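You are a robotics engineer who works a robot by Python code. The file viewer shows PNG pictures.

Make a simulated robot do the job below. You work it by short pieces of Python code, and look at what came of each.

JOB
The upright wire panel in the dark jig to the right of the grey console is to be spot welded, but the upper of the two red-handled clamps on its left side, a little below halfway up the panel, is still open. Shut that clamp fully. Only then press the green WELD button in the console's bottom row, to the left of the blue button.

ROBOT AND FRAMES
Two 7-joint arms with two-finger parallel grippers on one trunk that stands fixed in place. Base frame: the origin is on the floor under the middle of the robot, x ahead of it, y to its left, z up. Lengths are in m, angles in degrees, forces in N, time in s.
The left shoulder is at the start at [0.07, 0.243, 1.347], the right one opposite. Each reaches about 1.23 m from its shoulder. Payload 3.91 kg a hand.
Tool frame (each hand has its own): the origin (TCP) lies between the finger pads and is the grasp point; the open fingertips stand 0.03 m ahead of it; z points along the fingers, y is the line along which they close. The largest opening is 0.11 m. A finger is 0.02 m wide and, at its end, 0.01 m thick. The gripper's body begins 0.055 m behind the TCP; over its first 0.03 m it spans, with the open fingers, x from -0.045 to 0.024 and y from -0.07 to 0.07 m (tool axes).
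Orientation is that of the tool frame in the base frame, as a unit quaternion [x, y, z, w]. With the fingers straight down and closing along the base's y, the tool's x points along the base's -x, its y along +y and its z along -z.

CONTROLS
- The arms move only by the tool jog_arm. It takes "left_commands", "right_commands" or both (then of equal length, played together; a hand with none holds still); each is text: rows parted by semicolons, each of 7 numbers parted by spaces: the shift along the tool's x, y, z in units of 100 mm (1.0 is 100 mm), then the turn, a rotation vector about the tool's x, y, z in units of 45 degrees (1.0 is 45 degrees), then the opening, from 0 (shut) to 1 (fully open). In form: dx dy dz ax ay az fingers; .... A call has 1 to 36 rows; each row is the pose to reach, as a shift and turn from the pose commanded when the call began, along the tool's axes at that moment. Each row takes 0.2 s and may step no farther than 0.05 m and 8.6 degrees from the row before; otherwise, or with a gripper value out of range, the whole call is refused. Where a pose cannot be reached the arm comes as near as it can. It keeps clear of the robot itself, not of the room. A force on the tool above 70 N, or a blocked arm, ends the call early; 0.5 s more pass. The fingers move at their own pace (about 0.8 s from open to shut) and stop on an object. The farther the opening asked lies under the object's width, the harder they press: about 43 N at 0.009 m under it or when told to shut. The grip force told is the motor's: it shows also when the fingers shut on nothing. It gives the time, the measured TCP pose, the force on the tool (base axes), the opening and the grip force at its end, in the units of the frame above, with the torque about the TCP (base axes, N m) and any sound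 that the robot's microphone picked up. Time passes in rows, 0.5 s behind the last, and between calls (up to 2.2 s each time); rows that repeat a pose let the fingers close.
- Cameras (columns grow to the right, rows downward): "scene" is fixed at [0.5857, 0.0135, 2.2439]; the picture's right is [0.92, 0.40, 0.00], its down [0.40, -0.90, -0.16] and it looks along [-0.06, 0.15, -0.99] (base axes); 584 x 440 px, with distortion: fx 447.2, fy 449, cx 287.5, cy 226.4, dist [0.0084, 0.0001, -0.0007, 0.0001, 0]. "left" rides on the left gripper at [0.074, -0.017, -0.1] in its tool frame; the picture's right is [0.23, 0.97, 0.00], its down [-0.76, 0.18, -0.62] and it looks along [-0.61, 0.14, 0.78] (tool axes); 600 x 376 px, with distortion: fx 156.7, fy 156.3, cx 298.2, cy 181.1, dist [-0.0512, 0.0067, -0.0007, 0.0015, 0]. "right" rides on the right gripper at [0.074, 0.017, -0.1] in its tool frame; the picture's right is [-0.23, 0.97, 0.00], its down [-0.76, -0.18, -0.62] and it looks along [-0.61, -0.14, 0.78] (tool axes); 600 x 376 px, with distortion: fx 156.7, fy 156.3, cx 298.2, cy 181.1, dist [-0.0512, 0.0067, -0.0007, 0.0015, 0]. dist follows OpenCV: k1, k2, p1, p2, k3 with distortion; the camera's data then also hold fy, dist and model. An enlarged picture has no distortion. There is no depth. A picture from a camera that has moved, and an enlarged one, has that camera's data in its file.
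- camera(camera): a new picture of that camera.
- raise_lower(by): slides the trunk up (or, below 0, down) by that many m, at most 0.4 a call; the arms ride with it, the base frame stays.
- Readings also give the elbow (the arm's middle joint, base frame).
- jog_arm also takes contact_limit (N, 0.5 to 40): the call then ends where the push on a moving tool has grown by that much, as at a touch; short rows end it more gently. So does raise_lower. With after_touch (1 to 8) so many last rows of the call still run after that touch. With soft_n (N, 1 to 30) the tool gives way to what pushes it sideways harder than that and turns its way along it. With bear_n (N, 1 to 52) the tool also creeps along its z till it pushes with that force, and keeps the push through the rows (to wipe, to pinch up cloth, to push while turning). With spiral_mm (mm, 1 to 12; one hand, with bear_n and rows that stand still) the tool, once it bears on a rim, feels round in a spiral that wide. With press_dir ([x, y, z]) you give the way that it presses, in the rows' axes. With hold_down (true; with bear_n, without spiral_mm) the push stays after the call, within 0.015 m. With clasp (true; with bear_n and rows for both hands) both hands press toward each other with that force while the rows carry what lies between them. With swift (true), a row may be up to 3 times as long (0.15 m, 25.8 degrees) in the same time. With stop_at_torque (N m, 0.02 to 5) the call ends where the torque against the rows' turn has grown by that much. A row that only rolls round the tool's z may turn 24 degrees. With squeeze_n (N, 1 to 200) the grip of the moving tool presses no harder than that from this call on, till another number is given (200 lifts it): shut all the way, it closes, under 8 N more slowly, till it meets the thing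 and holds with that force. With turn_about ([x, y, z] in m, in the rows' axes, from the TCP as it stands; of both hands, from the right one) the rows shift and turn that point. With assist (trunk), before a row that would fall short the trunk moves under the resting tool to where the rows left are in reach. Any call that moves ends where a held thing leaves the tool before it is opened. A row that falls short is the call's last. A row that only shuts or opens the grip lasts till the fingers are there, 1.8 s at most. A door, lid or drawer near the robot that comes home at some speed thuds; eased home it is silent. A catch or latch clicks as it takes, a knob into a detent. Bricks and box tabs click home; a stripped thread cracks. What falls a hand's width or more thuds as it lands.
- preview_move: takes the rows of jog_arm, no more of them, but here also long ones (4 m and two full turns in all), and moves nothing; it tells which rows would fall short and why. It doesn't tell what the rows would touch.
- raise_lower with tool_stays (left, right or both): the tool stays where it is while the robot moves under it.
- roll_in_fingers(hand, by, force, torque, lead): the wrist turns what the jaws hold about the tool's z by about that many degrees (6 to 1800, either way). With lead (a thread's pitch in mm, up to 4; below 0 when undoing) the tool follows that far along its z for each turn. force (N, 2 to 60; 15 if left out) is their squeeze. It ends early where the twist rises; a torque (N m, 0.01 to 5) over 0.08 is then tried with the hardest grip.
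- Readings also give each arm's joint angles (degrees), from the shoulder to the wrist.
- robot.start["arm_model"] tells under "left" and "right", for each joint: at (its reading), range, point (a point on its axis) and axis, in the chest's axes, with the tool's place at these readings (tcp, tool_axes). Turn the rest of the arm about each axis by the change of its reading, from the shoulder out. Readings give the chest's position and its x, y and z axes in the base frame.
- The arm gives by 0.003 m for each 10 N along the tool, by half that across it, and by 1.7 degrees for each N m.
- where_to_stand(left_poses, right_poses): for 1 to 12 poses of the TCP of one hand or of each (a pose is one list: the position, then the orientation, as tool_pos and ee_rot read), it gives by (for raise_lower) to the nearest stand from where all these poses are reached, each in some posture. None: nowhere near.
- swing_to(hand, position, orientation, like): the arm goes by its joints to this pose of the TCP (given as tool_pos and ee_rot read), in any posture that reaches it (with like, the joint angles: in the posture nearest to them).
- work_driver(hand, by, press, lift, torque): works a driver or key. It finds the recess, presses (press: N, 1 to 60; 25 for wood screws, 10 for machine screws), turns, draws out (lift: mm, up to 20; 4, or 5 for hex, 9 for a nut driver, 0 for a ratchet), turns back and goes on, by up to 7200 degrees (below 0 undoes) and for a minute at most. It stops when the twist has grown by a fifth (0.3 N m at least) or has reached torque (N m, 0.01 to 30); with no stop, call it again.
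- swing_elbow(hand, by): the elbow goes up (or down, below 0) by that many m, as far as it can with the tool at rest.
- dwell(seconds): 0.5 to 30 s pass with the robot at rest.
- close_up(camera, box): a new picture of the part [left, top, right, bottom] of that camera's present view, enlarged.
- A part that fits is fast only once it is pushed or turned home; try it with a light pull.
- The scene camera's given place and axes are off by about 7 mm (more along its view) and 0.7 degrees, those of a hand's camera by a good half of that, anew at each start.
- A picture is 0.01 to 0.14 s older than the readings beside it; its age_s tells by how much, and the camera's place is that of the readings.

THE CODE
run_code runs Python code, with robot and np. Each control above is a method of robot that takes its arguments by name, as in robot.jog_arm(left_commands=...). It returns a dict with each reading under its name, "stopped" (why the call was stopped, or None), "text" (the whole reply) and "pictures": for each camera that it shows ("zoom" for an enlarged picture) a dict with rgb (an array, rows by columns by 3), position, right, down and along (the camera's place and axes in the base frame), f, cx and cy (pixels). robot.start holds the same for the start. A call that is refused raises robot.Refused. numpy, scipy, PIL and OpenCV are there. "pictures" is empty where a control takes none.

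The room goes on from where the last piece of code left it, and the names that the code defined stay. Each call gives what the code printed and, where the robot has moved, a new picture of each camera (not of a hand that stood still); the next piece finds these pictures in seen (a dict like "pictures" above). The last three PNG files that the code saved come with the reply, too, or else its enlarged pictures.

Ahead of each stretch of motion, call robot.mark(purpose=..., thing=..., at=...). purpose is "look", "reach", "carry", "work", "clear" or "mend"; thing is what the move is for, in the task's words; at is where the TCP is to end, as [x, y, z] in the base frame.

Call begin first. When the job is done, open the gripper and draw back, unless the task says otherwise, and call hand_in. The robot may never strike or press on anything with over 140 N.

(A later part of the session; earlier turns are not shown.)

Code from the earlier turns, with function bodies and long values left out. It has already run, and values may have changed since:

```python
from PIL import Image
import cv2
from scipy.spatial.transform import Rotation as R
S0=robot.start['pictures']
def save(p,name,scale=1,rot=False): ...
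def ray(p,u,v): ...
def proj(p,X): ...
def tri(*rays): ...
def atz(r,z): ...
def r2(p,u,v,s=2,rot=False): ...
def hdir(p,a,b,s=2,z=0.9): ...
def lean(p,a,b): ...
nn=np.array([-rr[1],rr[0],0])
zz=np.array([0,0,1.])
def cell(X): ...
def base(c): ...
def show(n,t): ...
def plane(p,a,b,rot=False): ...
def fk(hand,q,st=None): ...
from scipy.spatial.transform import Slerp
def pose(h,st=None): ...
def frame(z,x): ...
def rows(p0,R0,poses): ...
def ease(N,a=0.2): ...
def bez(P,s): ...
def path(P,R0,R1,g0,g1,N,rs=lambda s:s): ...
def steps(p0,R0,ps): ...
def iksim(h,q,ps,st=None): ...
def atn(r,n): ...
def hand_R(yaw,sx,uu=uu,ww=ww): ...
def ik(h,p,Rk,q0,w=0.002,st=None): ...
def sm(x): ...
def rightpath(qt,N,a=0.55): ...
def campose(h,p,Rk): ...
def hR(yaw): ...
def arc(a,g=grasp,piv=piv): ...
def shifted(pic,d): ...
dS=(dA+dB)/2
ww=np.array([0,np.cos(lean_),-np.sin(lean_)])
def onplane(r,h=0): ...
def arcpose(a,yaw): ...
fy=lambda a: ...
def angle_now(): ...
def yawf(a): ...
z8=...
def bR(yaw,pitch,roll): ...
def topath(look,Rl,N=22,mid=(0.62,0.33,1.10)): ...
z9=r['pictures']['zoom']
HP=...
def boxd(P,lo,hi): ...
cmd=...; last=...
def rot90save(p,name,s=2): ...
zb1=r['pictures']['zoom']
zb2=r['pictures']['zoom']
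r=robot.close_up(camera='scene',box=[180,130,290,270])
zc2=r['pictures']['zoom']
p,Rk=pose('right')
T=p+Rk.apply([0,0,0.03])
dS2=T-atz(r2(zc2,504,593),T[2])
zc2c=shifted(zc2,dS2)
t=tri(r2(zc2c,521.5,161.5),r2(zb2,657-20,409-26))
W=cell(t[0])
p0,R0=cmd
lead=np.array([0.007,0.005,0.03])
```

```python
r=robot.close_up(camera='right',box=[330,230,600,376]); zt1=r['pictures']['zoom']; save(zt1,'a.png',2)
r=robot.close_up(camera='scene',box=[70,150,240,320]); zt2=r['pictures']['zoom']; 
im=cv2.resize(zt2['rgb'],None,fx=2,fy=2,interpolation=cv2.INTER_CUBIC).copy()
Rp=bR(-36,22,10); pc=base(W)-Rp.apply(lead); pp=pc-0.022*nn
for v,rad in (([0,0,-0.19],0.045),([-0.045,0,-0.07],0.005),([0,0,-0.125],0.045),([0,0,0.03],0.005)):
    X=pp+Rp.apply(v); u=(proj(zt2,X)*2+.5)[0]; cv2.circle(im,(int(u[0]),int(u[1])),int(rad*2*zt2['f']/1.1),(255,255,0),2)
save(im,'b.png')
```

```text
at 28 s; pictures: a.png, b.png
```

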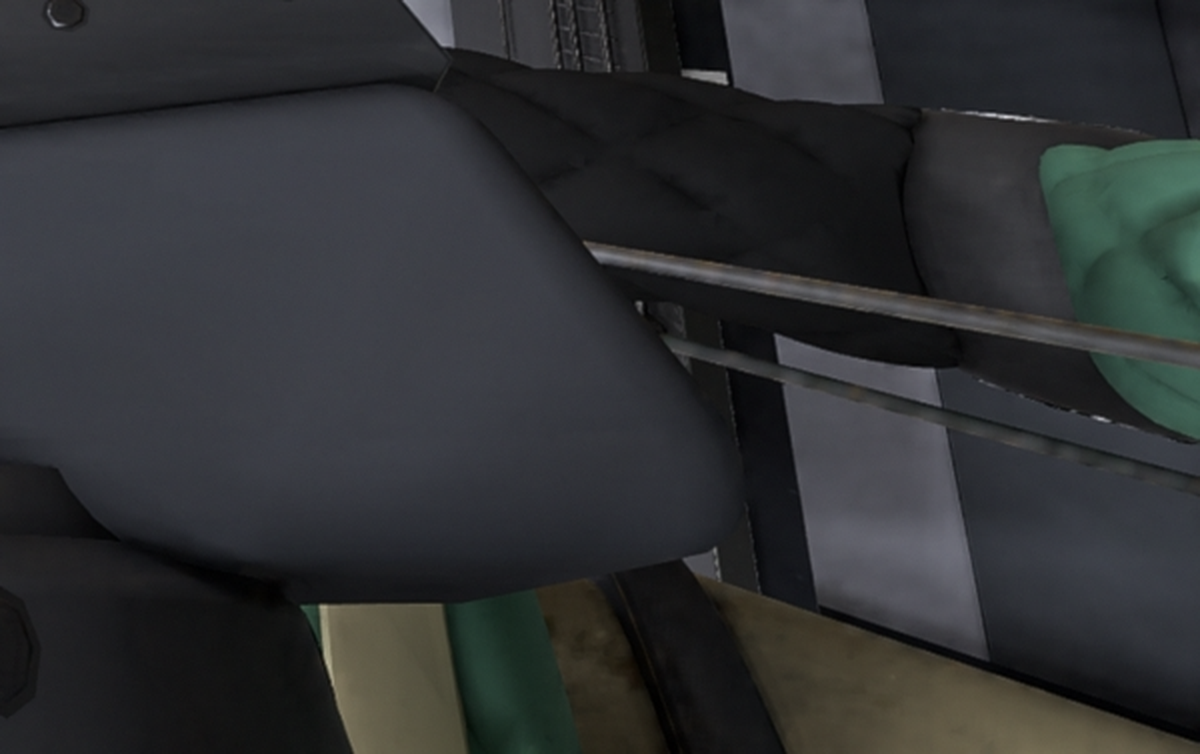

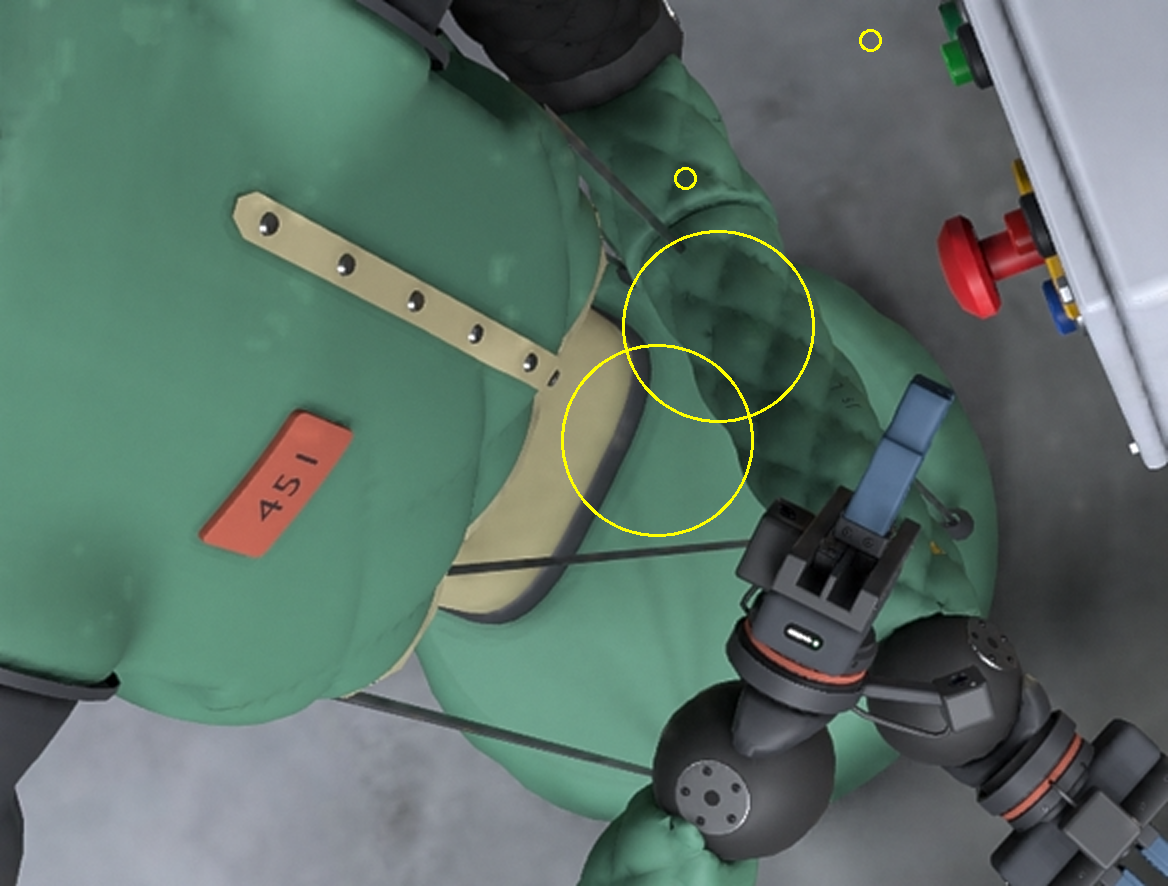

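```python
ps=path([p0,p0+(pp-p0)*0.55+0.004*nn-0.008*zz,pp],R0,Rp,0,0,7)
fin=[(pp+nn*d,Rp,0) for d in (0.01,0.02,0.035)]
pv=robot.preview_move(right_commands=rows(p0,R0,ps+fin))['text']; print(pv)
if 'every row is in reach' in pv:
    robot.mark(purpose='reach',thing='green WELD button',at=pp.tolist())
    last=robot.jog_arm(right_commands=rows(p0,R0,ps)); print(last['text']); cmd=(pp,Rp)
    print(cell(last['right_elbow']),cell(last['right_tool_pos']),cell(pp))
    r=robot.close_up(camera='right',box=[245,100,355,175]); zb3=r['pictures']['zoom']; save(zb3,'a.png',2)
    r=robot.close_up(camera='scene',box=[185,135,260,200]); zc3=r['pictures']['zoom']; save(zc3,'b.png',2)
```

```text
every row is in reach
t: 30.3
left_tool_pos: [0.5624, -0.0735, 0.8728]
left_ee_rot: [0.092, 0.788, -0.125, 0.596]
left_wrist_force: [-0.6, 0.5, 0.4]
left_wrist_torque: [-0.01, 0.01, 0.05]
left_width: 0.0109
left_gripper_force: 0.0
left_joint angles: [-12.6, 4.3, -35.2, 119.8, -30.6, -35.4, 31.5]
left_elbow: [-0.0203, 0.2617, 0.8135]
right_tool_pos: [0.2788, 0.2153, 1.2106]
right_ee_rot: [-0.555, 0.094, 0.008, 0.827]
right_wrist_force: [-0.9, -0.4, 0.5]
right_wrist_torque: [0.0, -0.03, 0.01]
right_width: 0.0
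right_gripper_force: 33.8
right_joint angles: [40.6, 19.9, -90.0, 144.2, -43.8, -30.3, -3.7]
right_elbow: [0.4112, -0.3908, 0.9513]
right joints allow a turn about the tool's z of: [230.0, -230.0]
trunk travel left (down, up): [-0.792, 0.148]
chest position: [0.0054, -0.0017, 1.3458]
chest axes: [[1.0, 0.0001, -0.0046], [-0.0001, 1.0, 0.0004], [0.0046, -0.0004, 1.0]]
[0.567  0.0174 0.9513] [0.0431 0.3496 1.2106] [0.0424 0.3508 1.2103]
at 30 s; pictures: scene, right, a.png, b.png
```

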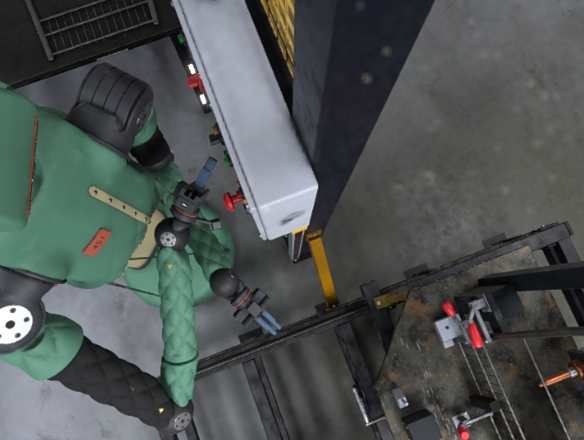

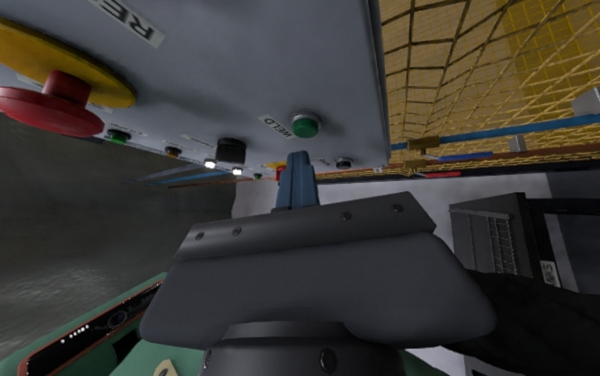

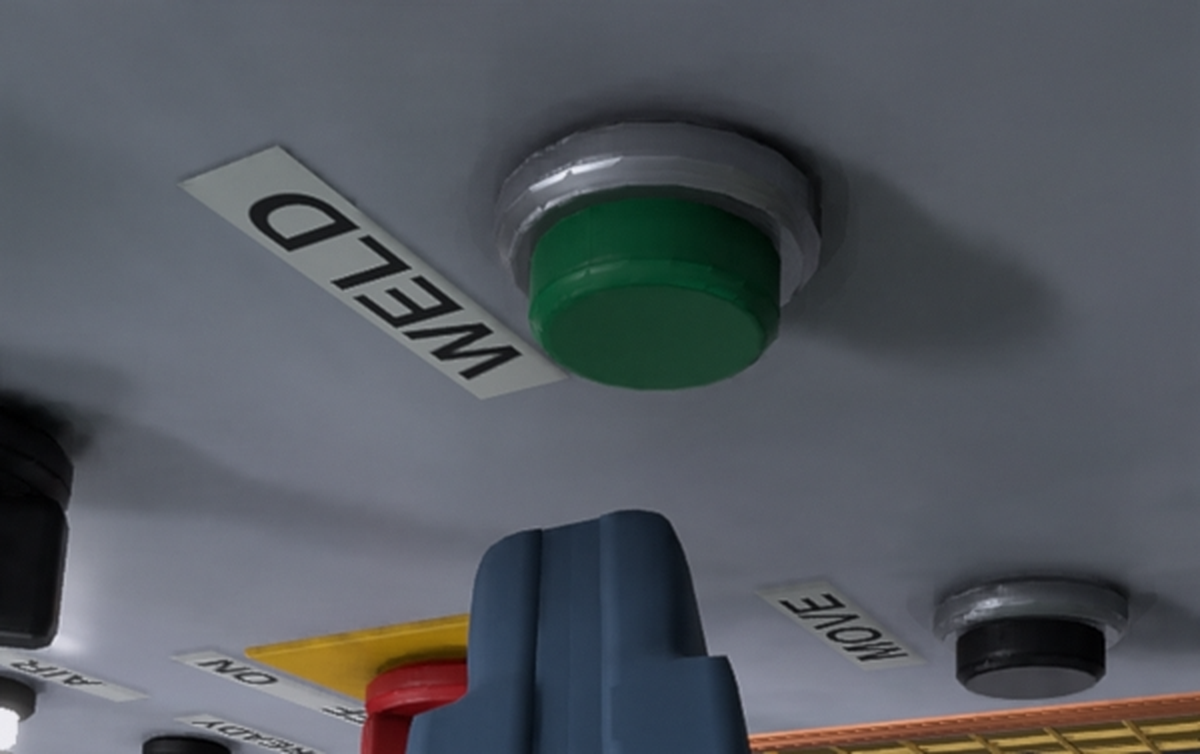

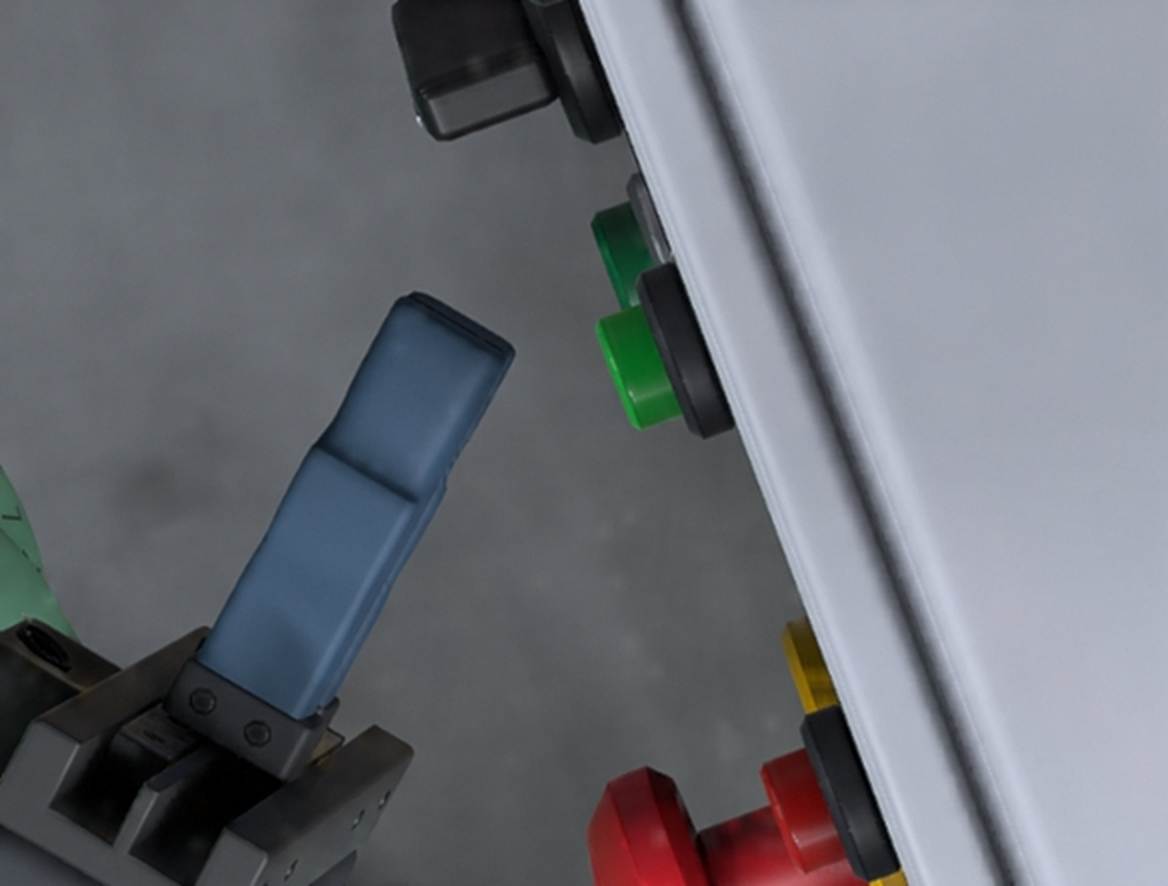

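```python
zc3c=shifted(zc3,dS2)
a=tri(r2(zc3c,612,272),r2(zb3,654,337)); b=tri(r2(zc3c,513,351),r2(zb3,635,512))
print(cell(a[0]),a[1],cell(b[0]),b[1],'face - corner',cell(a[0]-b[0]))
print('two hand views',cell(tri(r2(zb2,657,409),r2(zb3,654,337))[0]))
r=robot.close_up(camera='scene',box=[430,280,530,355]); z10=r['pictures']['zoom']; save(z10,'b.png')
print(np.abs(z10['rgb'][150:400,200:400].astype(int)-z9['rgb'][150:400,200:400]).mean())
r=robot.close_up(camera='right',box=[90,110,290,200]); zb4=r['pictures']['zoom']; save(zb4,'a.png',2,True)
```

```text
[0.0269 0.3989 1.2151] [0.0018, 0.0018] [0.0336 0.3778 1.2126] [0.0017, 0.0017] face - corner [-0.0066  0.0211  0.0025]
two hand views [0.025  0.3981 1.2158]
1.2443666666666666
at 30 s; pictures: b.png, a.png
```

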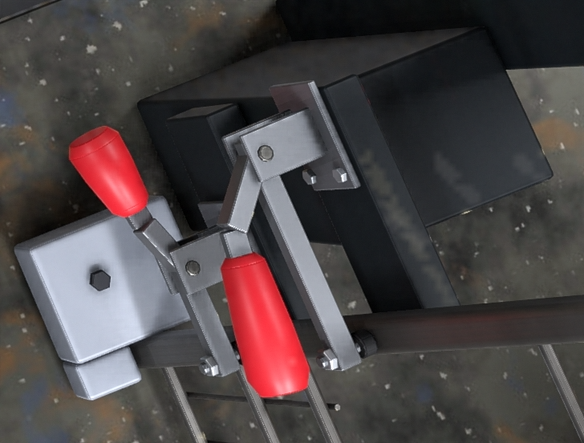

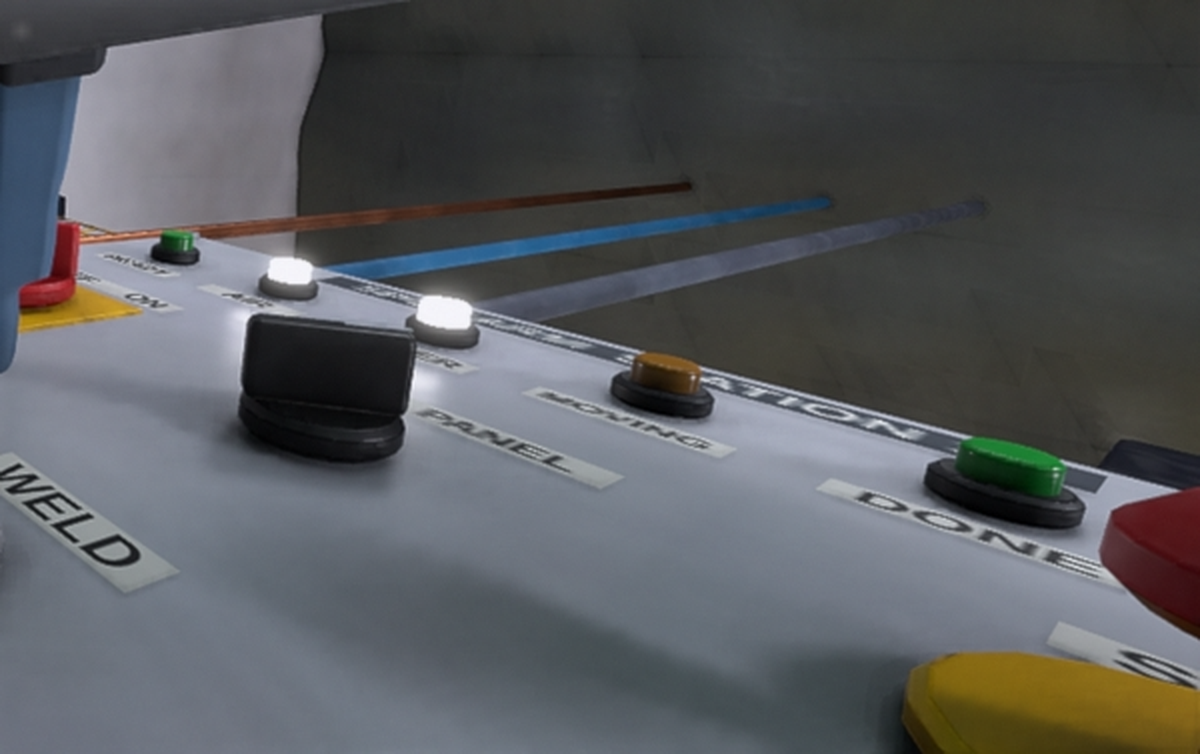

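```python
r=robot.close_up(camera='right',box=[225,155,285,190]); zb5=r['pictures']['zoom']; save(zb5,'a.png',2,True)
r=robot.close_up(camera='scene',box=[150,15,240,110]); save(r['pictures']['zoom'],'b.png',2)
now=robot.camera(camera='scene')['pictures']['scene']
save(np.hstack([S0['scene']['rgb'][20:220,160:260],now['rgb'][20:220,160:260]]),'c.png',4)
```

```text
at 30 s; pictures: a.png, b.png, c.png
```

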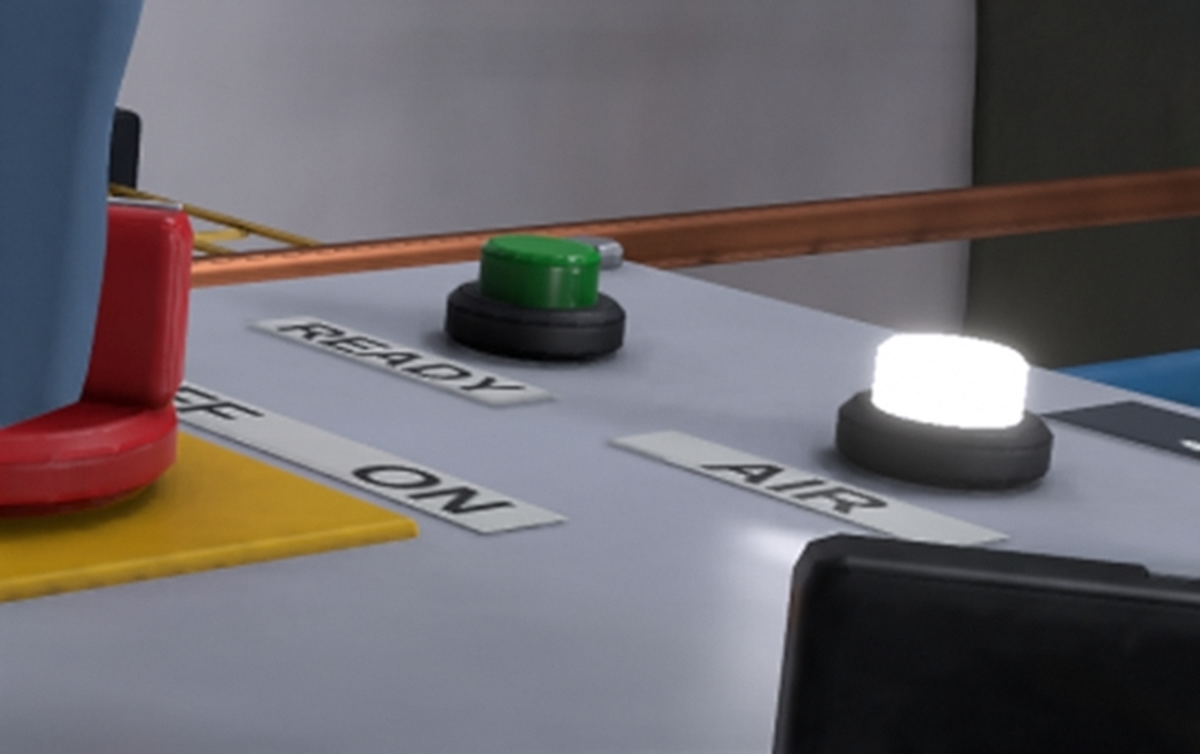

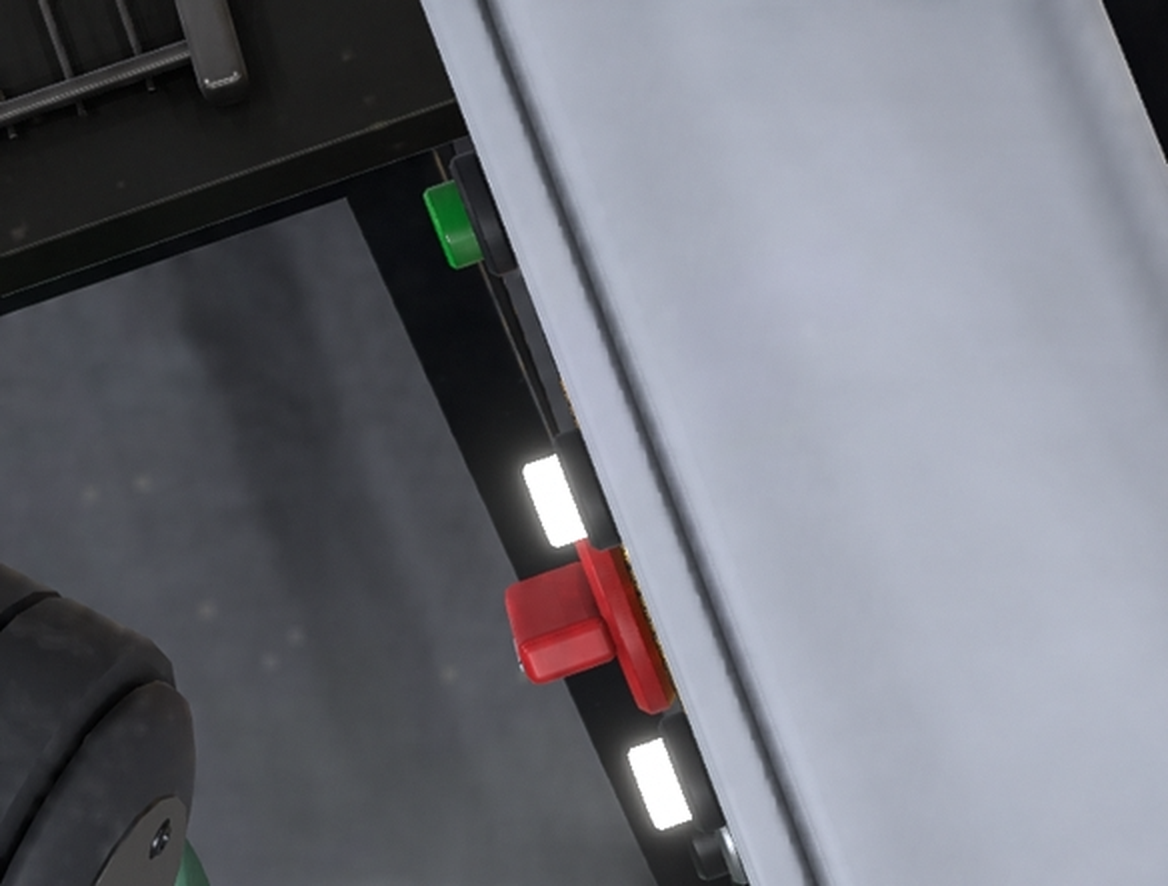

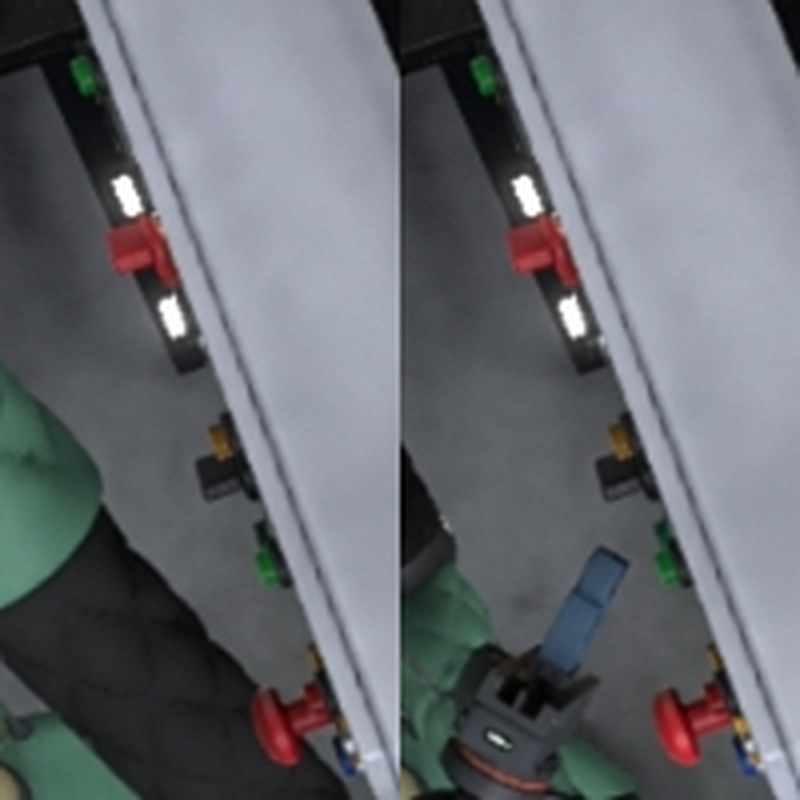

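```python
r=robot.close_up(camera='scene',box=[458,285,508,350]); z11=r['pictures']['zoom']; save(z11,'a.png',2)
z9c=shifted(z9,dS)
def ang2(a,b):
    d=onplane(r2(z9c,*b))-onplane(r2(z9c,*a)); return np.degrees(np.arctan2(d@ww,d[0]))
g9=cv2.cvtColor(z9['rgb'],cv2.COLOR_RGB2GRAY).astype(float); g8=cv2.cvtColor(z8['rgb'],cv2.COLOR_RGB2GRAY).astype(float)
from scipy.ndimage import map_coordinates
def edge(g,a,b,w=4):
    a=np.array(a)/2;b=np.array(b)/2;d=(b-a)/np.linalg.norm(b-a);n=np.array([d[1],-d[0]]);P=[]
    for t in np.linspace(0,1,40):
        c=a+(b-a)*t;s=np.linspace(-w,w,81);v=map_coordinates(g,[c[1]+s*n[1],c[0]+s*n[0]],order=3);k=np.argmin(np.gradient(v));P.append(c+s[k]*n)
    P=np.array(P);m=np.polyfit(P[:,1],P[:,0],1);return [(np.polyval(m,y)*2+.5,y*2+.5) for y in (a[1],b[1])]
e9=edge(g9,(565,362),(680,625)); e8=edge(g8,(565,362),(680,625)); print('arm edge pushed',e8,'released',e9)
print('arm',ang2(*e9),'plate',ang2(*edge(g9,(633,172),(716,362))),'wire',ang2(*edge(g9,(1105,700),(1164,835))))
```

```text
arm edge pushed [(np.float64(564.4453286482448), np.float64(362.5)), (np.float64(679.7966230249081), np.float64(625.5))] released [(np.float64(564.2893515225705), np.float64(362.5)), (np.float64(680.1480468337993), np.float64(625.5))]
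arm -0.34831210278382235 plate -0.15338272162750508 wire 0.18993406601222634
at 30 s; pictures: a.png
```

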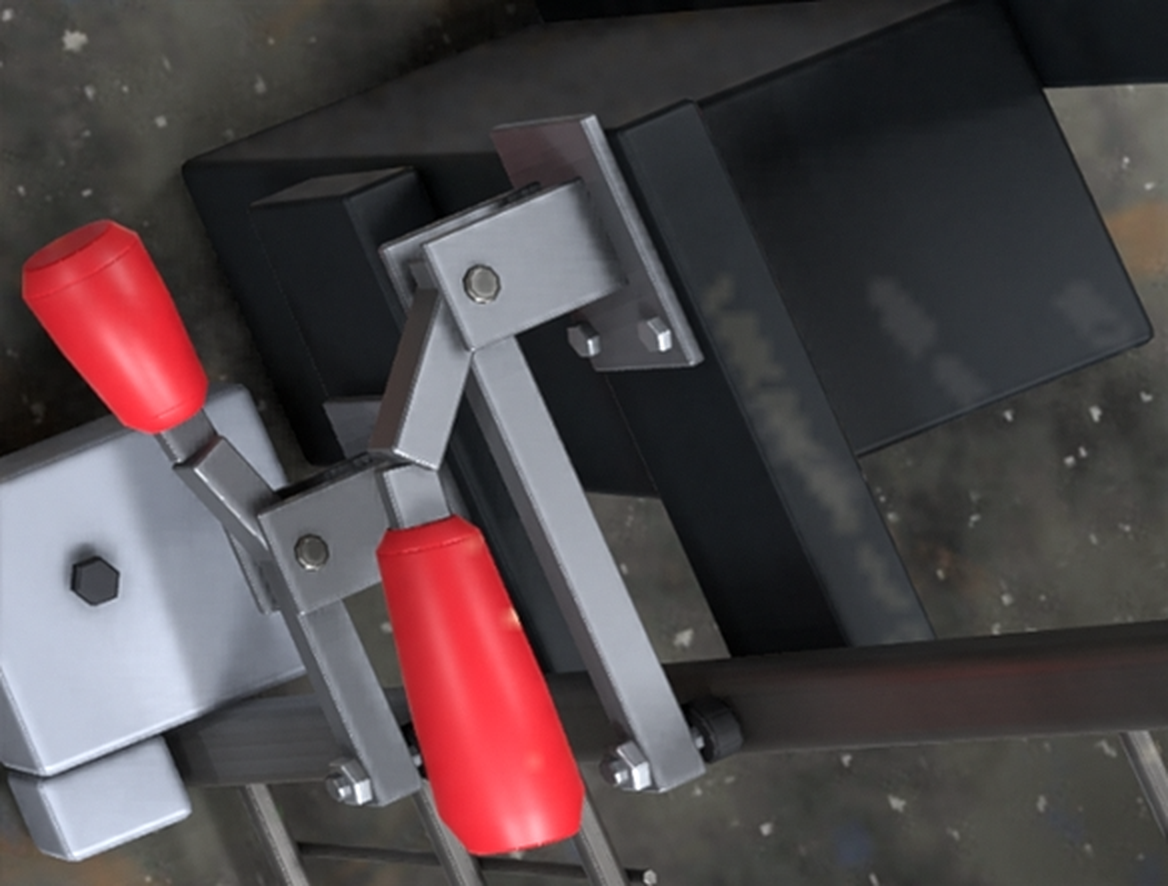

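```python
p0,R0=cmd; corr=base((-0.005,0,0.002))
ds=[0.005,0.010,0.0145,0.018]+list(np.arange(0.020,0.0365,0.002))
ps=[(p0+nn*d+corr*min(1,d/0.0145),R0,0) for d in ds]
pv=robot.preview_move(right_commands=rows(p0,R0,ps))['text']; print(pv)
if 'every row is in reach' in pv:
    robot.mark(purpose='work',thing='press the green WELD button',at=(p0+corr+nn*0.027).tolist())
    last=robot.jog_arm(right_commands=rows(p0,R0,ps),contact_limit=18); print(last['text'])
    print(cell(last['right_tool_pos'])-cell(p0),cell(last['right_wrist_force']))
    r=robot.close_up(camera='right',box=[245,100,355,175]); zb6=r['pictures']['zoom']; save(zb6,'a.png',2)
    r=robot.close_up(camera='scene',box=[185,135,260,200]); zc4=r['pictures']['zoom']; save(zc4,'b.png',2)
```

```text
every row is in reach
t: 33.5
left_tool_pos: [0.5627, -0.0735, 0.8726]
left_ee_rot: [0.092, 0.788, -0.125, 0.596]
left_wrist_force: [1.1, 0.4, -1.3]
left_wrist_torque: [0.02, -0.04, -0.04]
left_width: 0.0109
left_gripper_force: 0.1
left_joint angles: [-12.5, 4.3, -35.2, 119.8, -30.6, -35.5, 31.5]
left_elbow: [-0.0203, 0.2617, 0.8135]
right_tool_pos: [0.2936, 0.2369, 1.2133]
right_ee_rot: [-0.553, 0.092, 0.011, 0.828]
right_wrist_force: [-3.6, -3.2, -2.3]
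right_wrist_torque: [-0.08, 0.02, 0.06]
right_width: 0.0
right_gripper_force: 33.1
right_joint angles: [41.7, 17.7, -88.8, 141.6, -42.4, -29.6, -3.1]
right_elbow: [0.4241, -0.3731, 0.9545]
right joints allow a turn about the tool's z of: [240.0, -230.0]
trunk travel left (down, up): [-0.792, 0.148]
chest position: [0.0051, -0.002, 1.3456]
chest axes: [[1.0, 0.0001, -0.0043], [-0.0001, 1.0, 0.0007], [0.0043, -0.0007, 1.0]]
heard: click
stopped in row 13 (right hand): the force on the tool changed by as much as was asked; the commanded pose now lies on the row's line, as far along as the tool got
[-0.0043  0.0246  0.003 ] [-0.2577 -4.8097 -2.3   ]
at 33 s; pictures: scene, right, a.png, b.png
```

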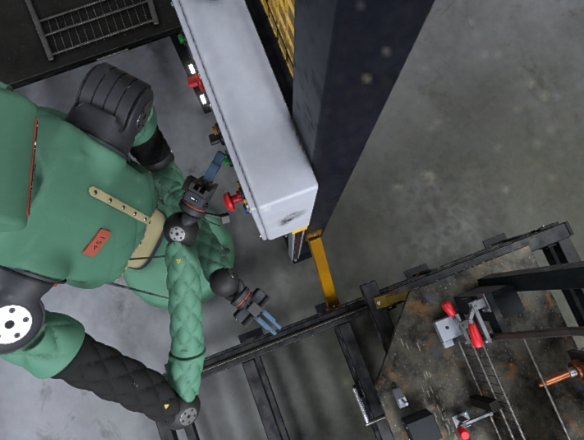

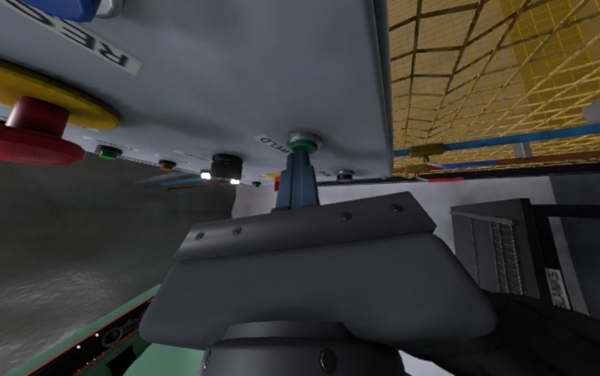

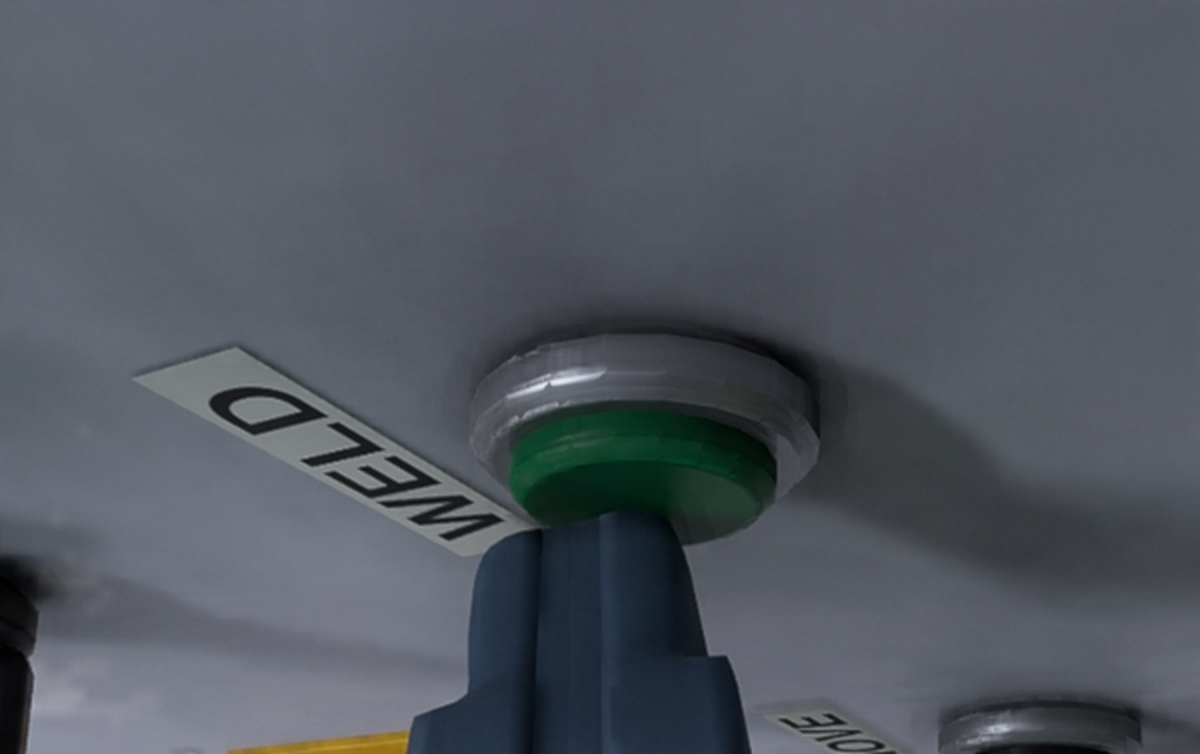

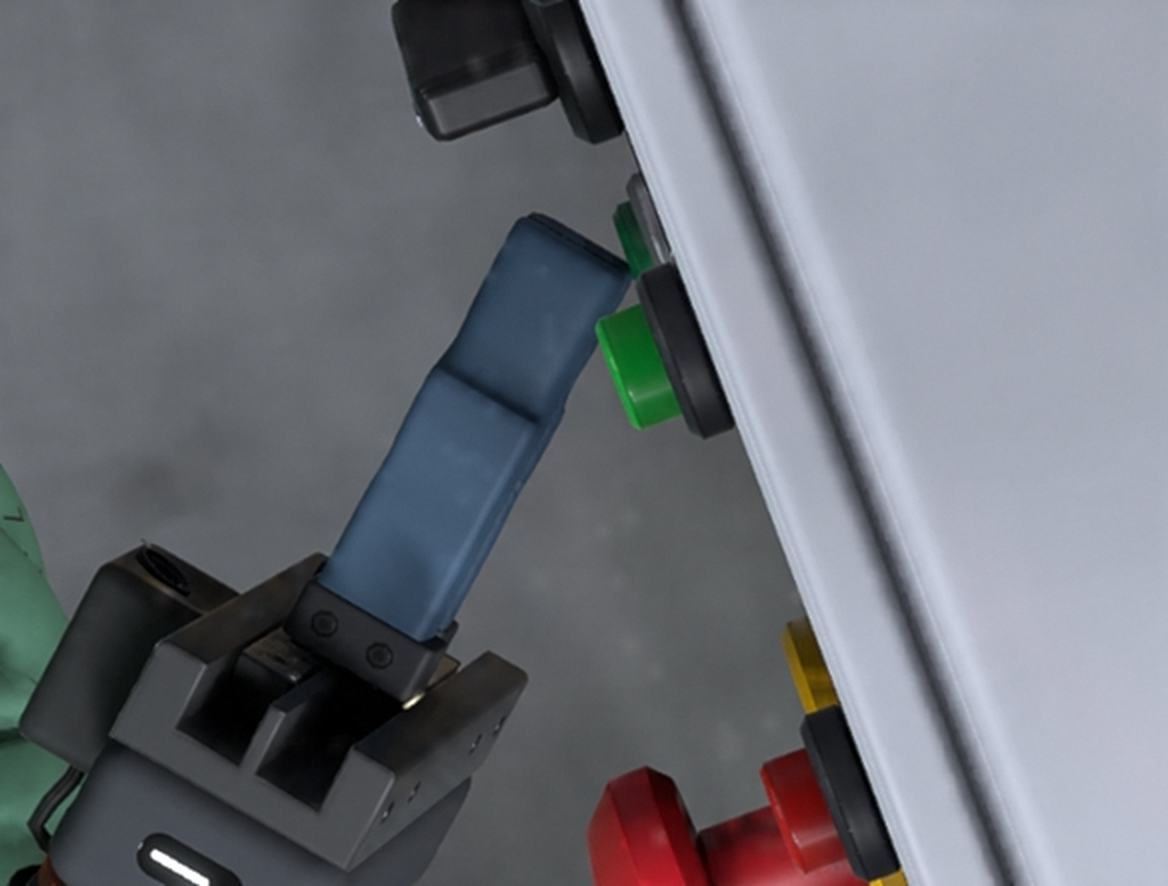

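```python
p0,R0=pose('right'); end=base((0.22,0.305,1.135)); Re=bR(-43,23,10)
p1=p0-0.018*nn
sl=Slerp([0,1],R.concatenate([R0,Re]))
ps=[(p0-0.008*nn,R0,0),(p1+base((0.003,0,-0.002)),R0,0)]
for s in np.array([0.08,0.2,0.35,0.5,0.65,0.8,0.92,1.0]):
    ps.append((bez([p1,p1+(end-p1)*0.5+0.003*nn-0.008*zz,end],s),sl(s),float(sm((s-0.15)/0.6))))
pl,Rl_=pose('left'); psl=[(pl,Rl_,max(0.1,g)) for _,_,g in ps]
pv=robot.preview_move(right_commands=rows(p0,R0,ps))['text']; print(steps(p0,R0,ps),pv)
fing=np.vstack([cell(p_+R_.apply([[0.01,s*(0.01+0.055*g),0.03] for s in(-1,1)])) for p_,R_,g in ps[2:]]); print(fing[:,1].max(),fing[:,2].max())
if 'every row is in reach' in pv:
    robot.mark(purpose='clear',thing='green WELD button',at=end.tolist())
    last=robot.jog_arm(right_commands=rows(p0,R0,ps),left_commands=rows(pl,Rl_,psl)); print(last['text'])
    r=robot.close_up(camera='right',box=[150,70,370,190]); save(r['pictures']['zoom'],'a.png',2)
    r=robot.close_up(camera='scene',box=[430,280,530,355]); z12=r['pictures']['zoom']; save(z12,'b.png',2)
    g12=cv2.cvtColor(z12['rgb'],cv2.COLOR_RGB2GRAY).astype(float); print('arm angle',ang2(*edge(g12,(565,362),(680,625))))
```

```text
(np.float64(0.031050435816391077), np.float64(0.9631037106247378)) every row is in reach
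0.3840994735524555 1.2245379026828611
t: 36.6
left_tool_pos: [0.5621, -0.0737, 0.8728]
left_ee_rot: [0.094, 0.79, -0.124, 0.593]
left_wrist_force: [0.3, -0.7, -0.2]
left_wrist_torque: [-0.01, 0.0, 0.02]
left_width: 0.1102
left_gripper_force: 0.0
left_joint angles: [-12.5, 4.5, -35.2, 119.9, -30.2, -35.7, 31.3]
left_elbow: [-0.0181, 0.2628, 0.812]
right_tool_pos: [0.3713, 0.0586, 1.1366]
right_ee_rot: [-0.547, 0.061, 0.05, 0.834]
right_wrist_force: [-0.4, 0.3, -0.5]
right_wrist_torque: [0.01, 0.02, -0.01]
right_width: 0.1095
right_gripper_force: 0.0
right_joint angles: [9.3, 37.6, -51.5, 140.3, -48.6, 17.6, 7.9]
right_elbow: [0.1641, -0.5471, 0.9119]
left joints allow a turn about the tool's z of: [310.0, -20.0]
right joints allow a turn about the tool's z of: [280.0, -200.0]
trunk travel left (down, up): [-0.792, 0.148]
chest position: [0.0049, -0.0027, 1.3461]
chest axes: [[1.0, -0.0001, -0.0037], [0.0001, 1.0, 0.0019], [0.0037, -0.0019, 1.0]]
arm angle -0.3485284761250427
at 37 s; pictures: scene, right, left, a.png, b.png
```

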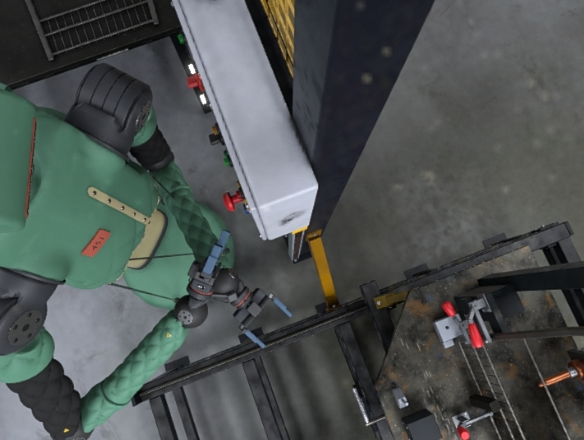

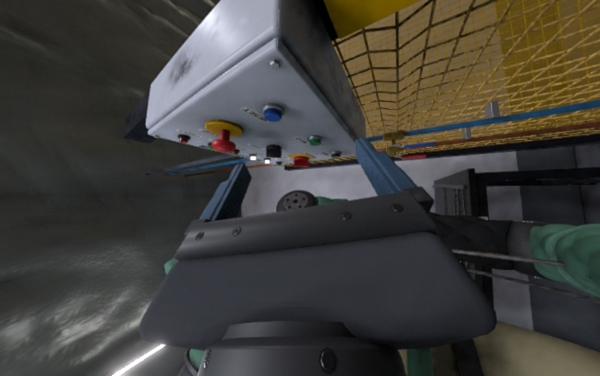

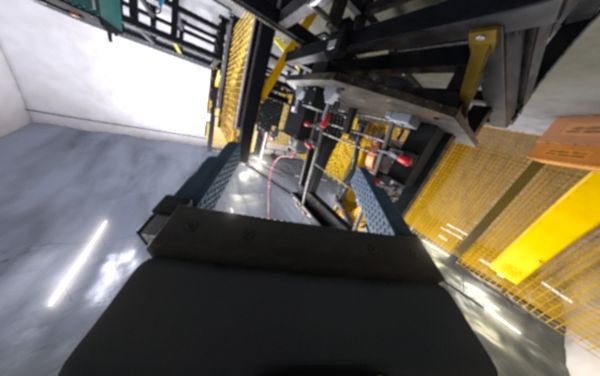

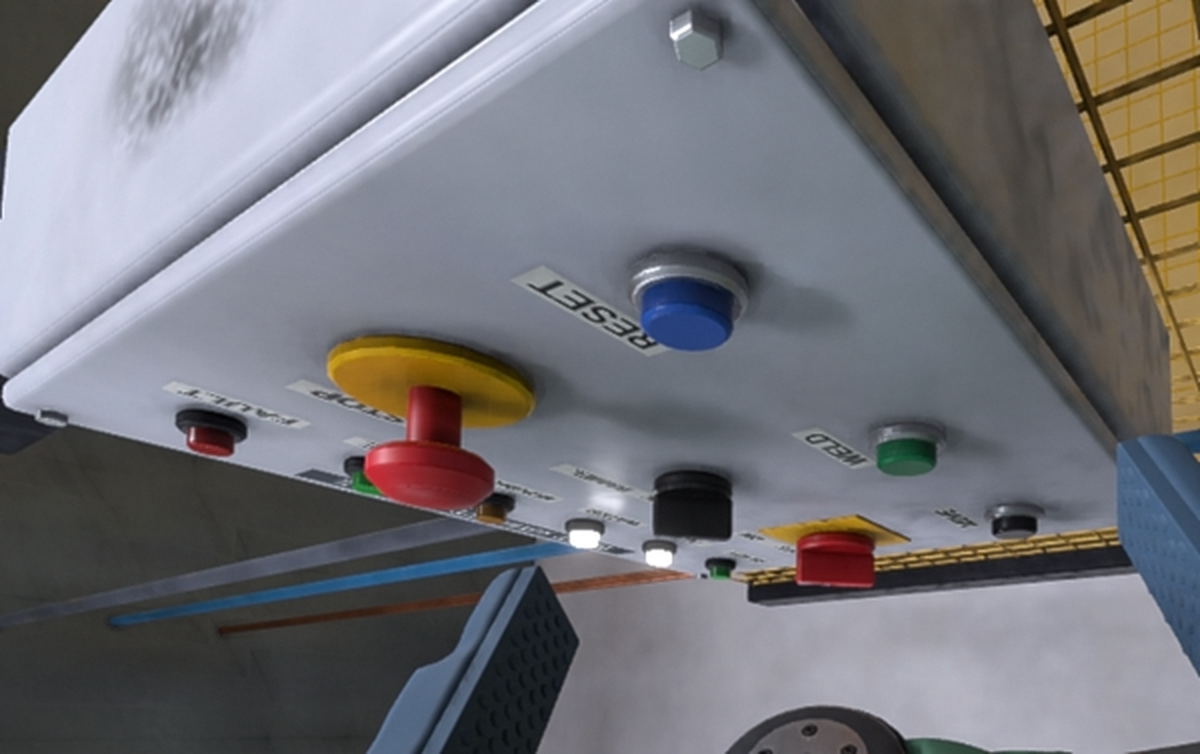

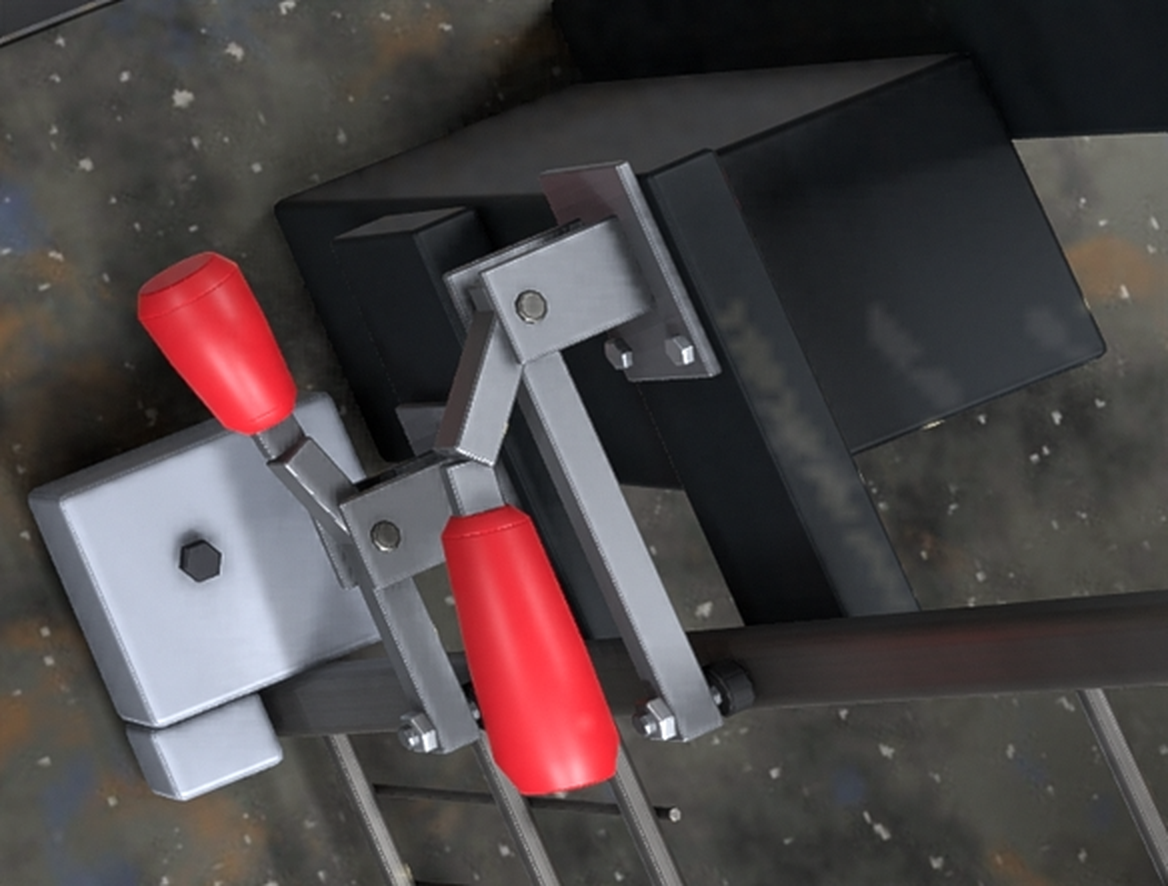

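Request:
hand_in()

```text
Handed in.
```

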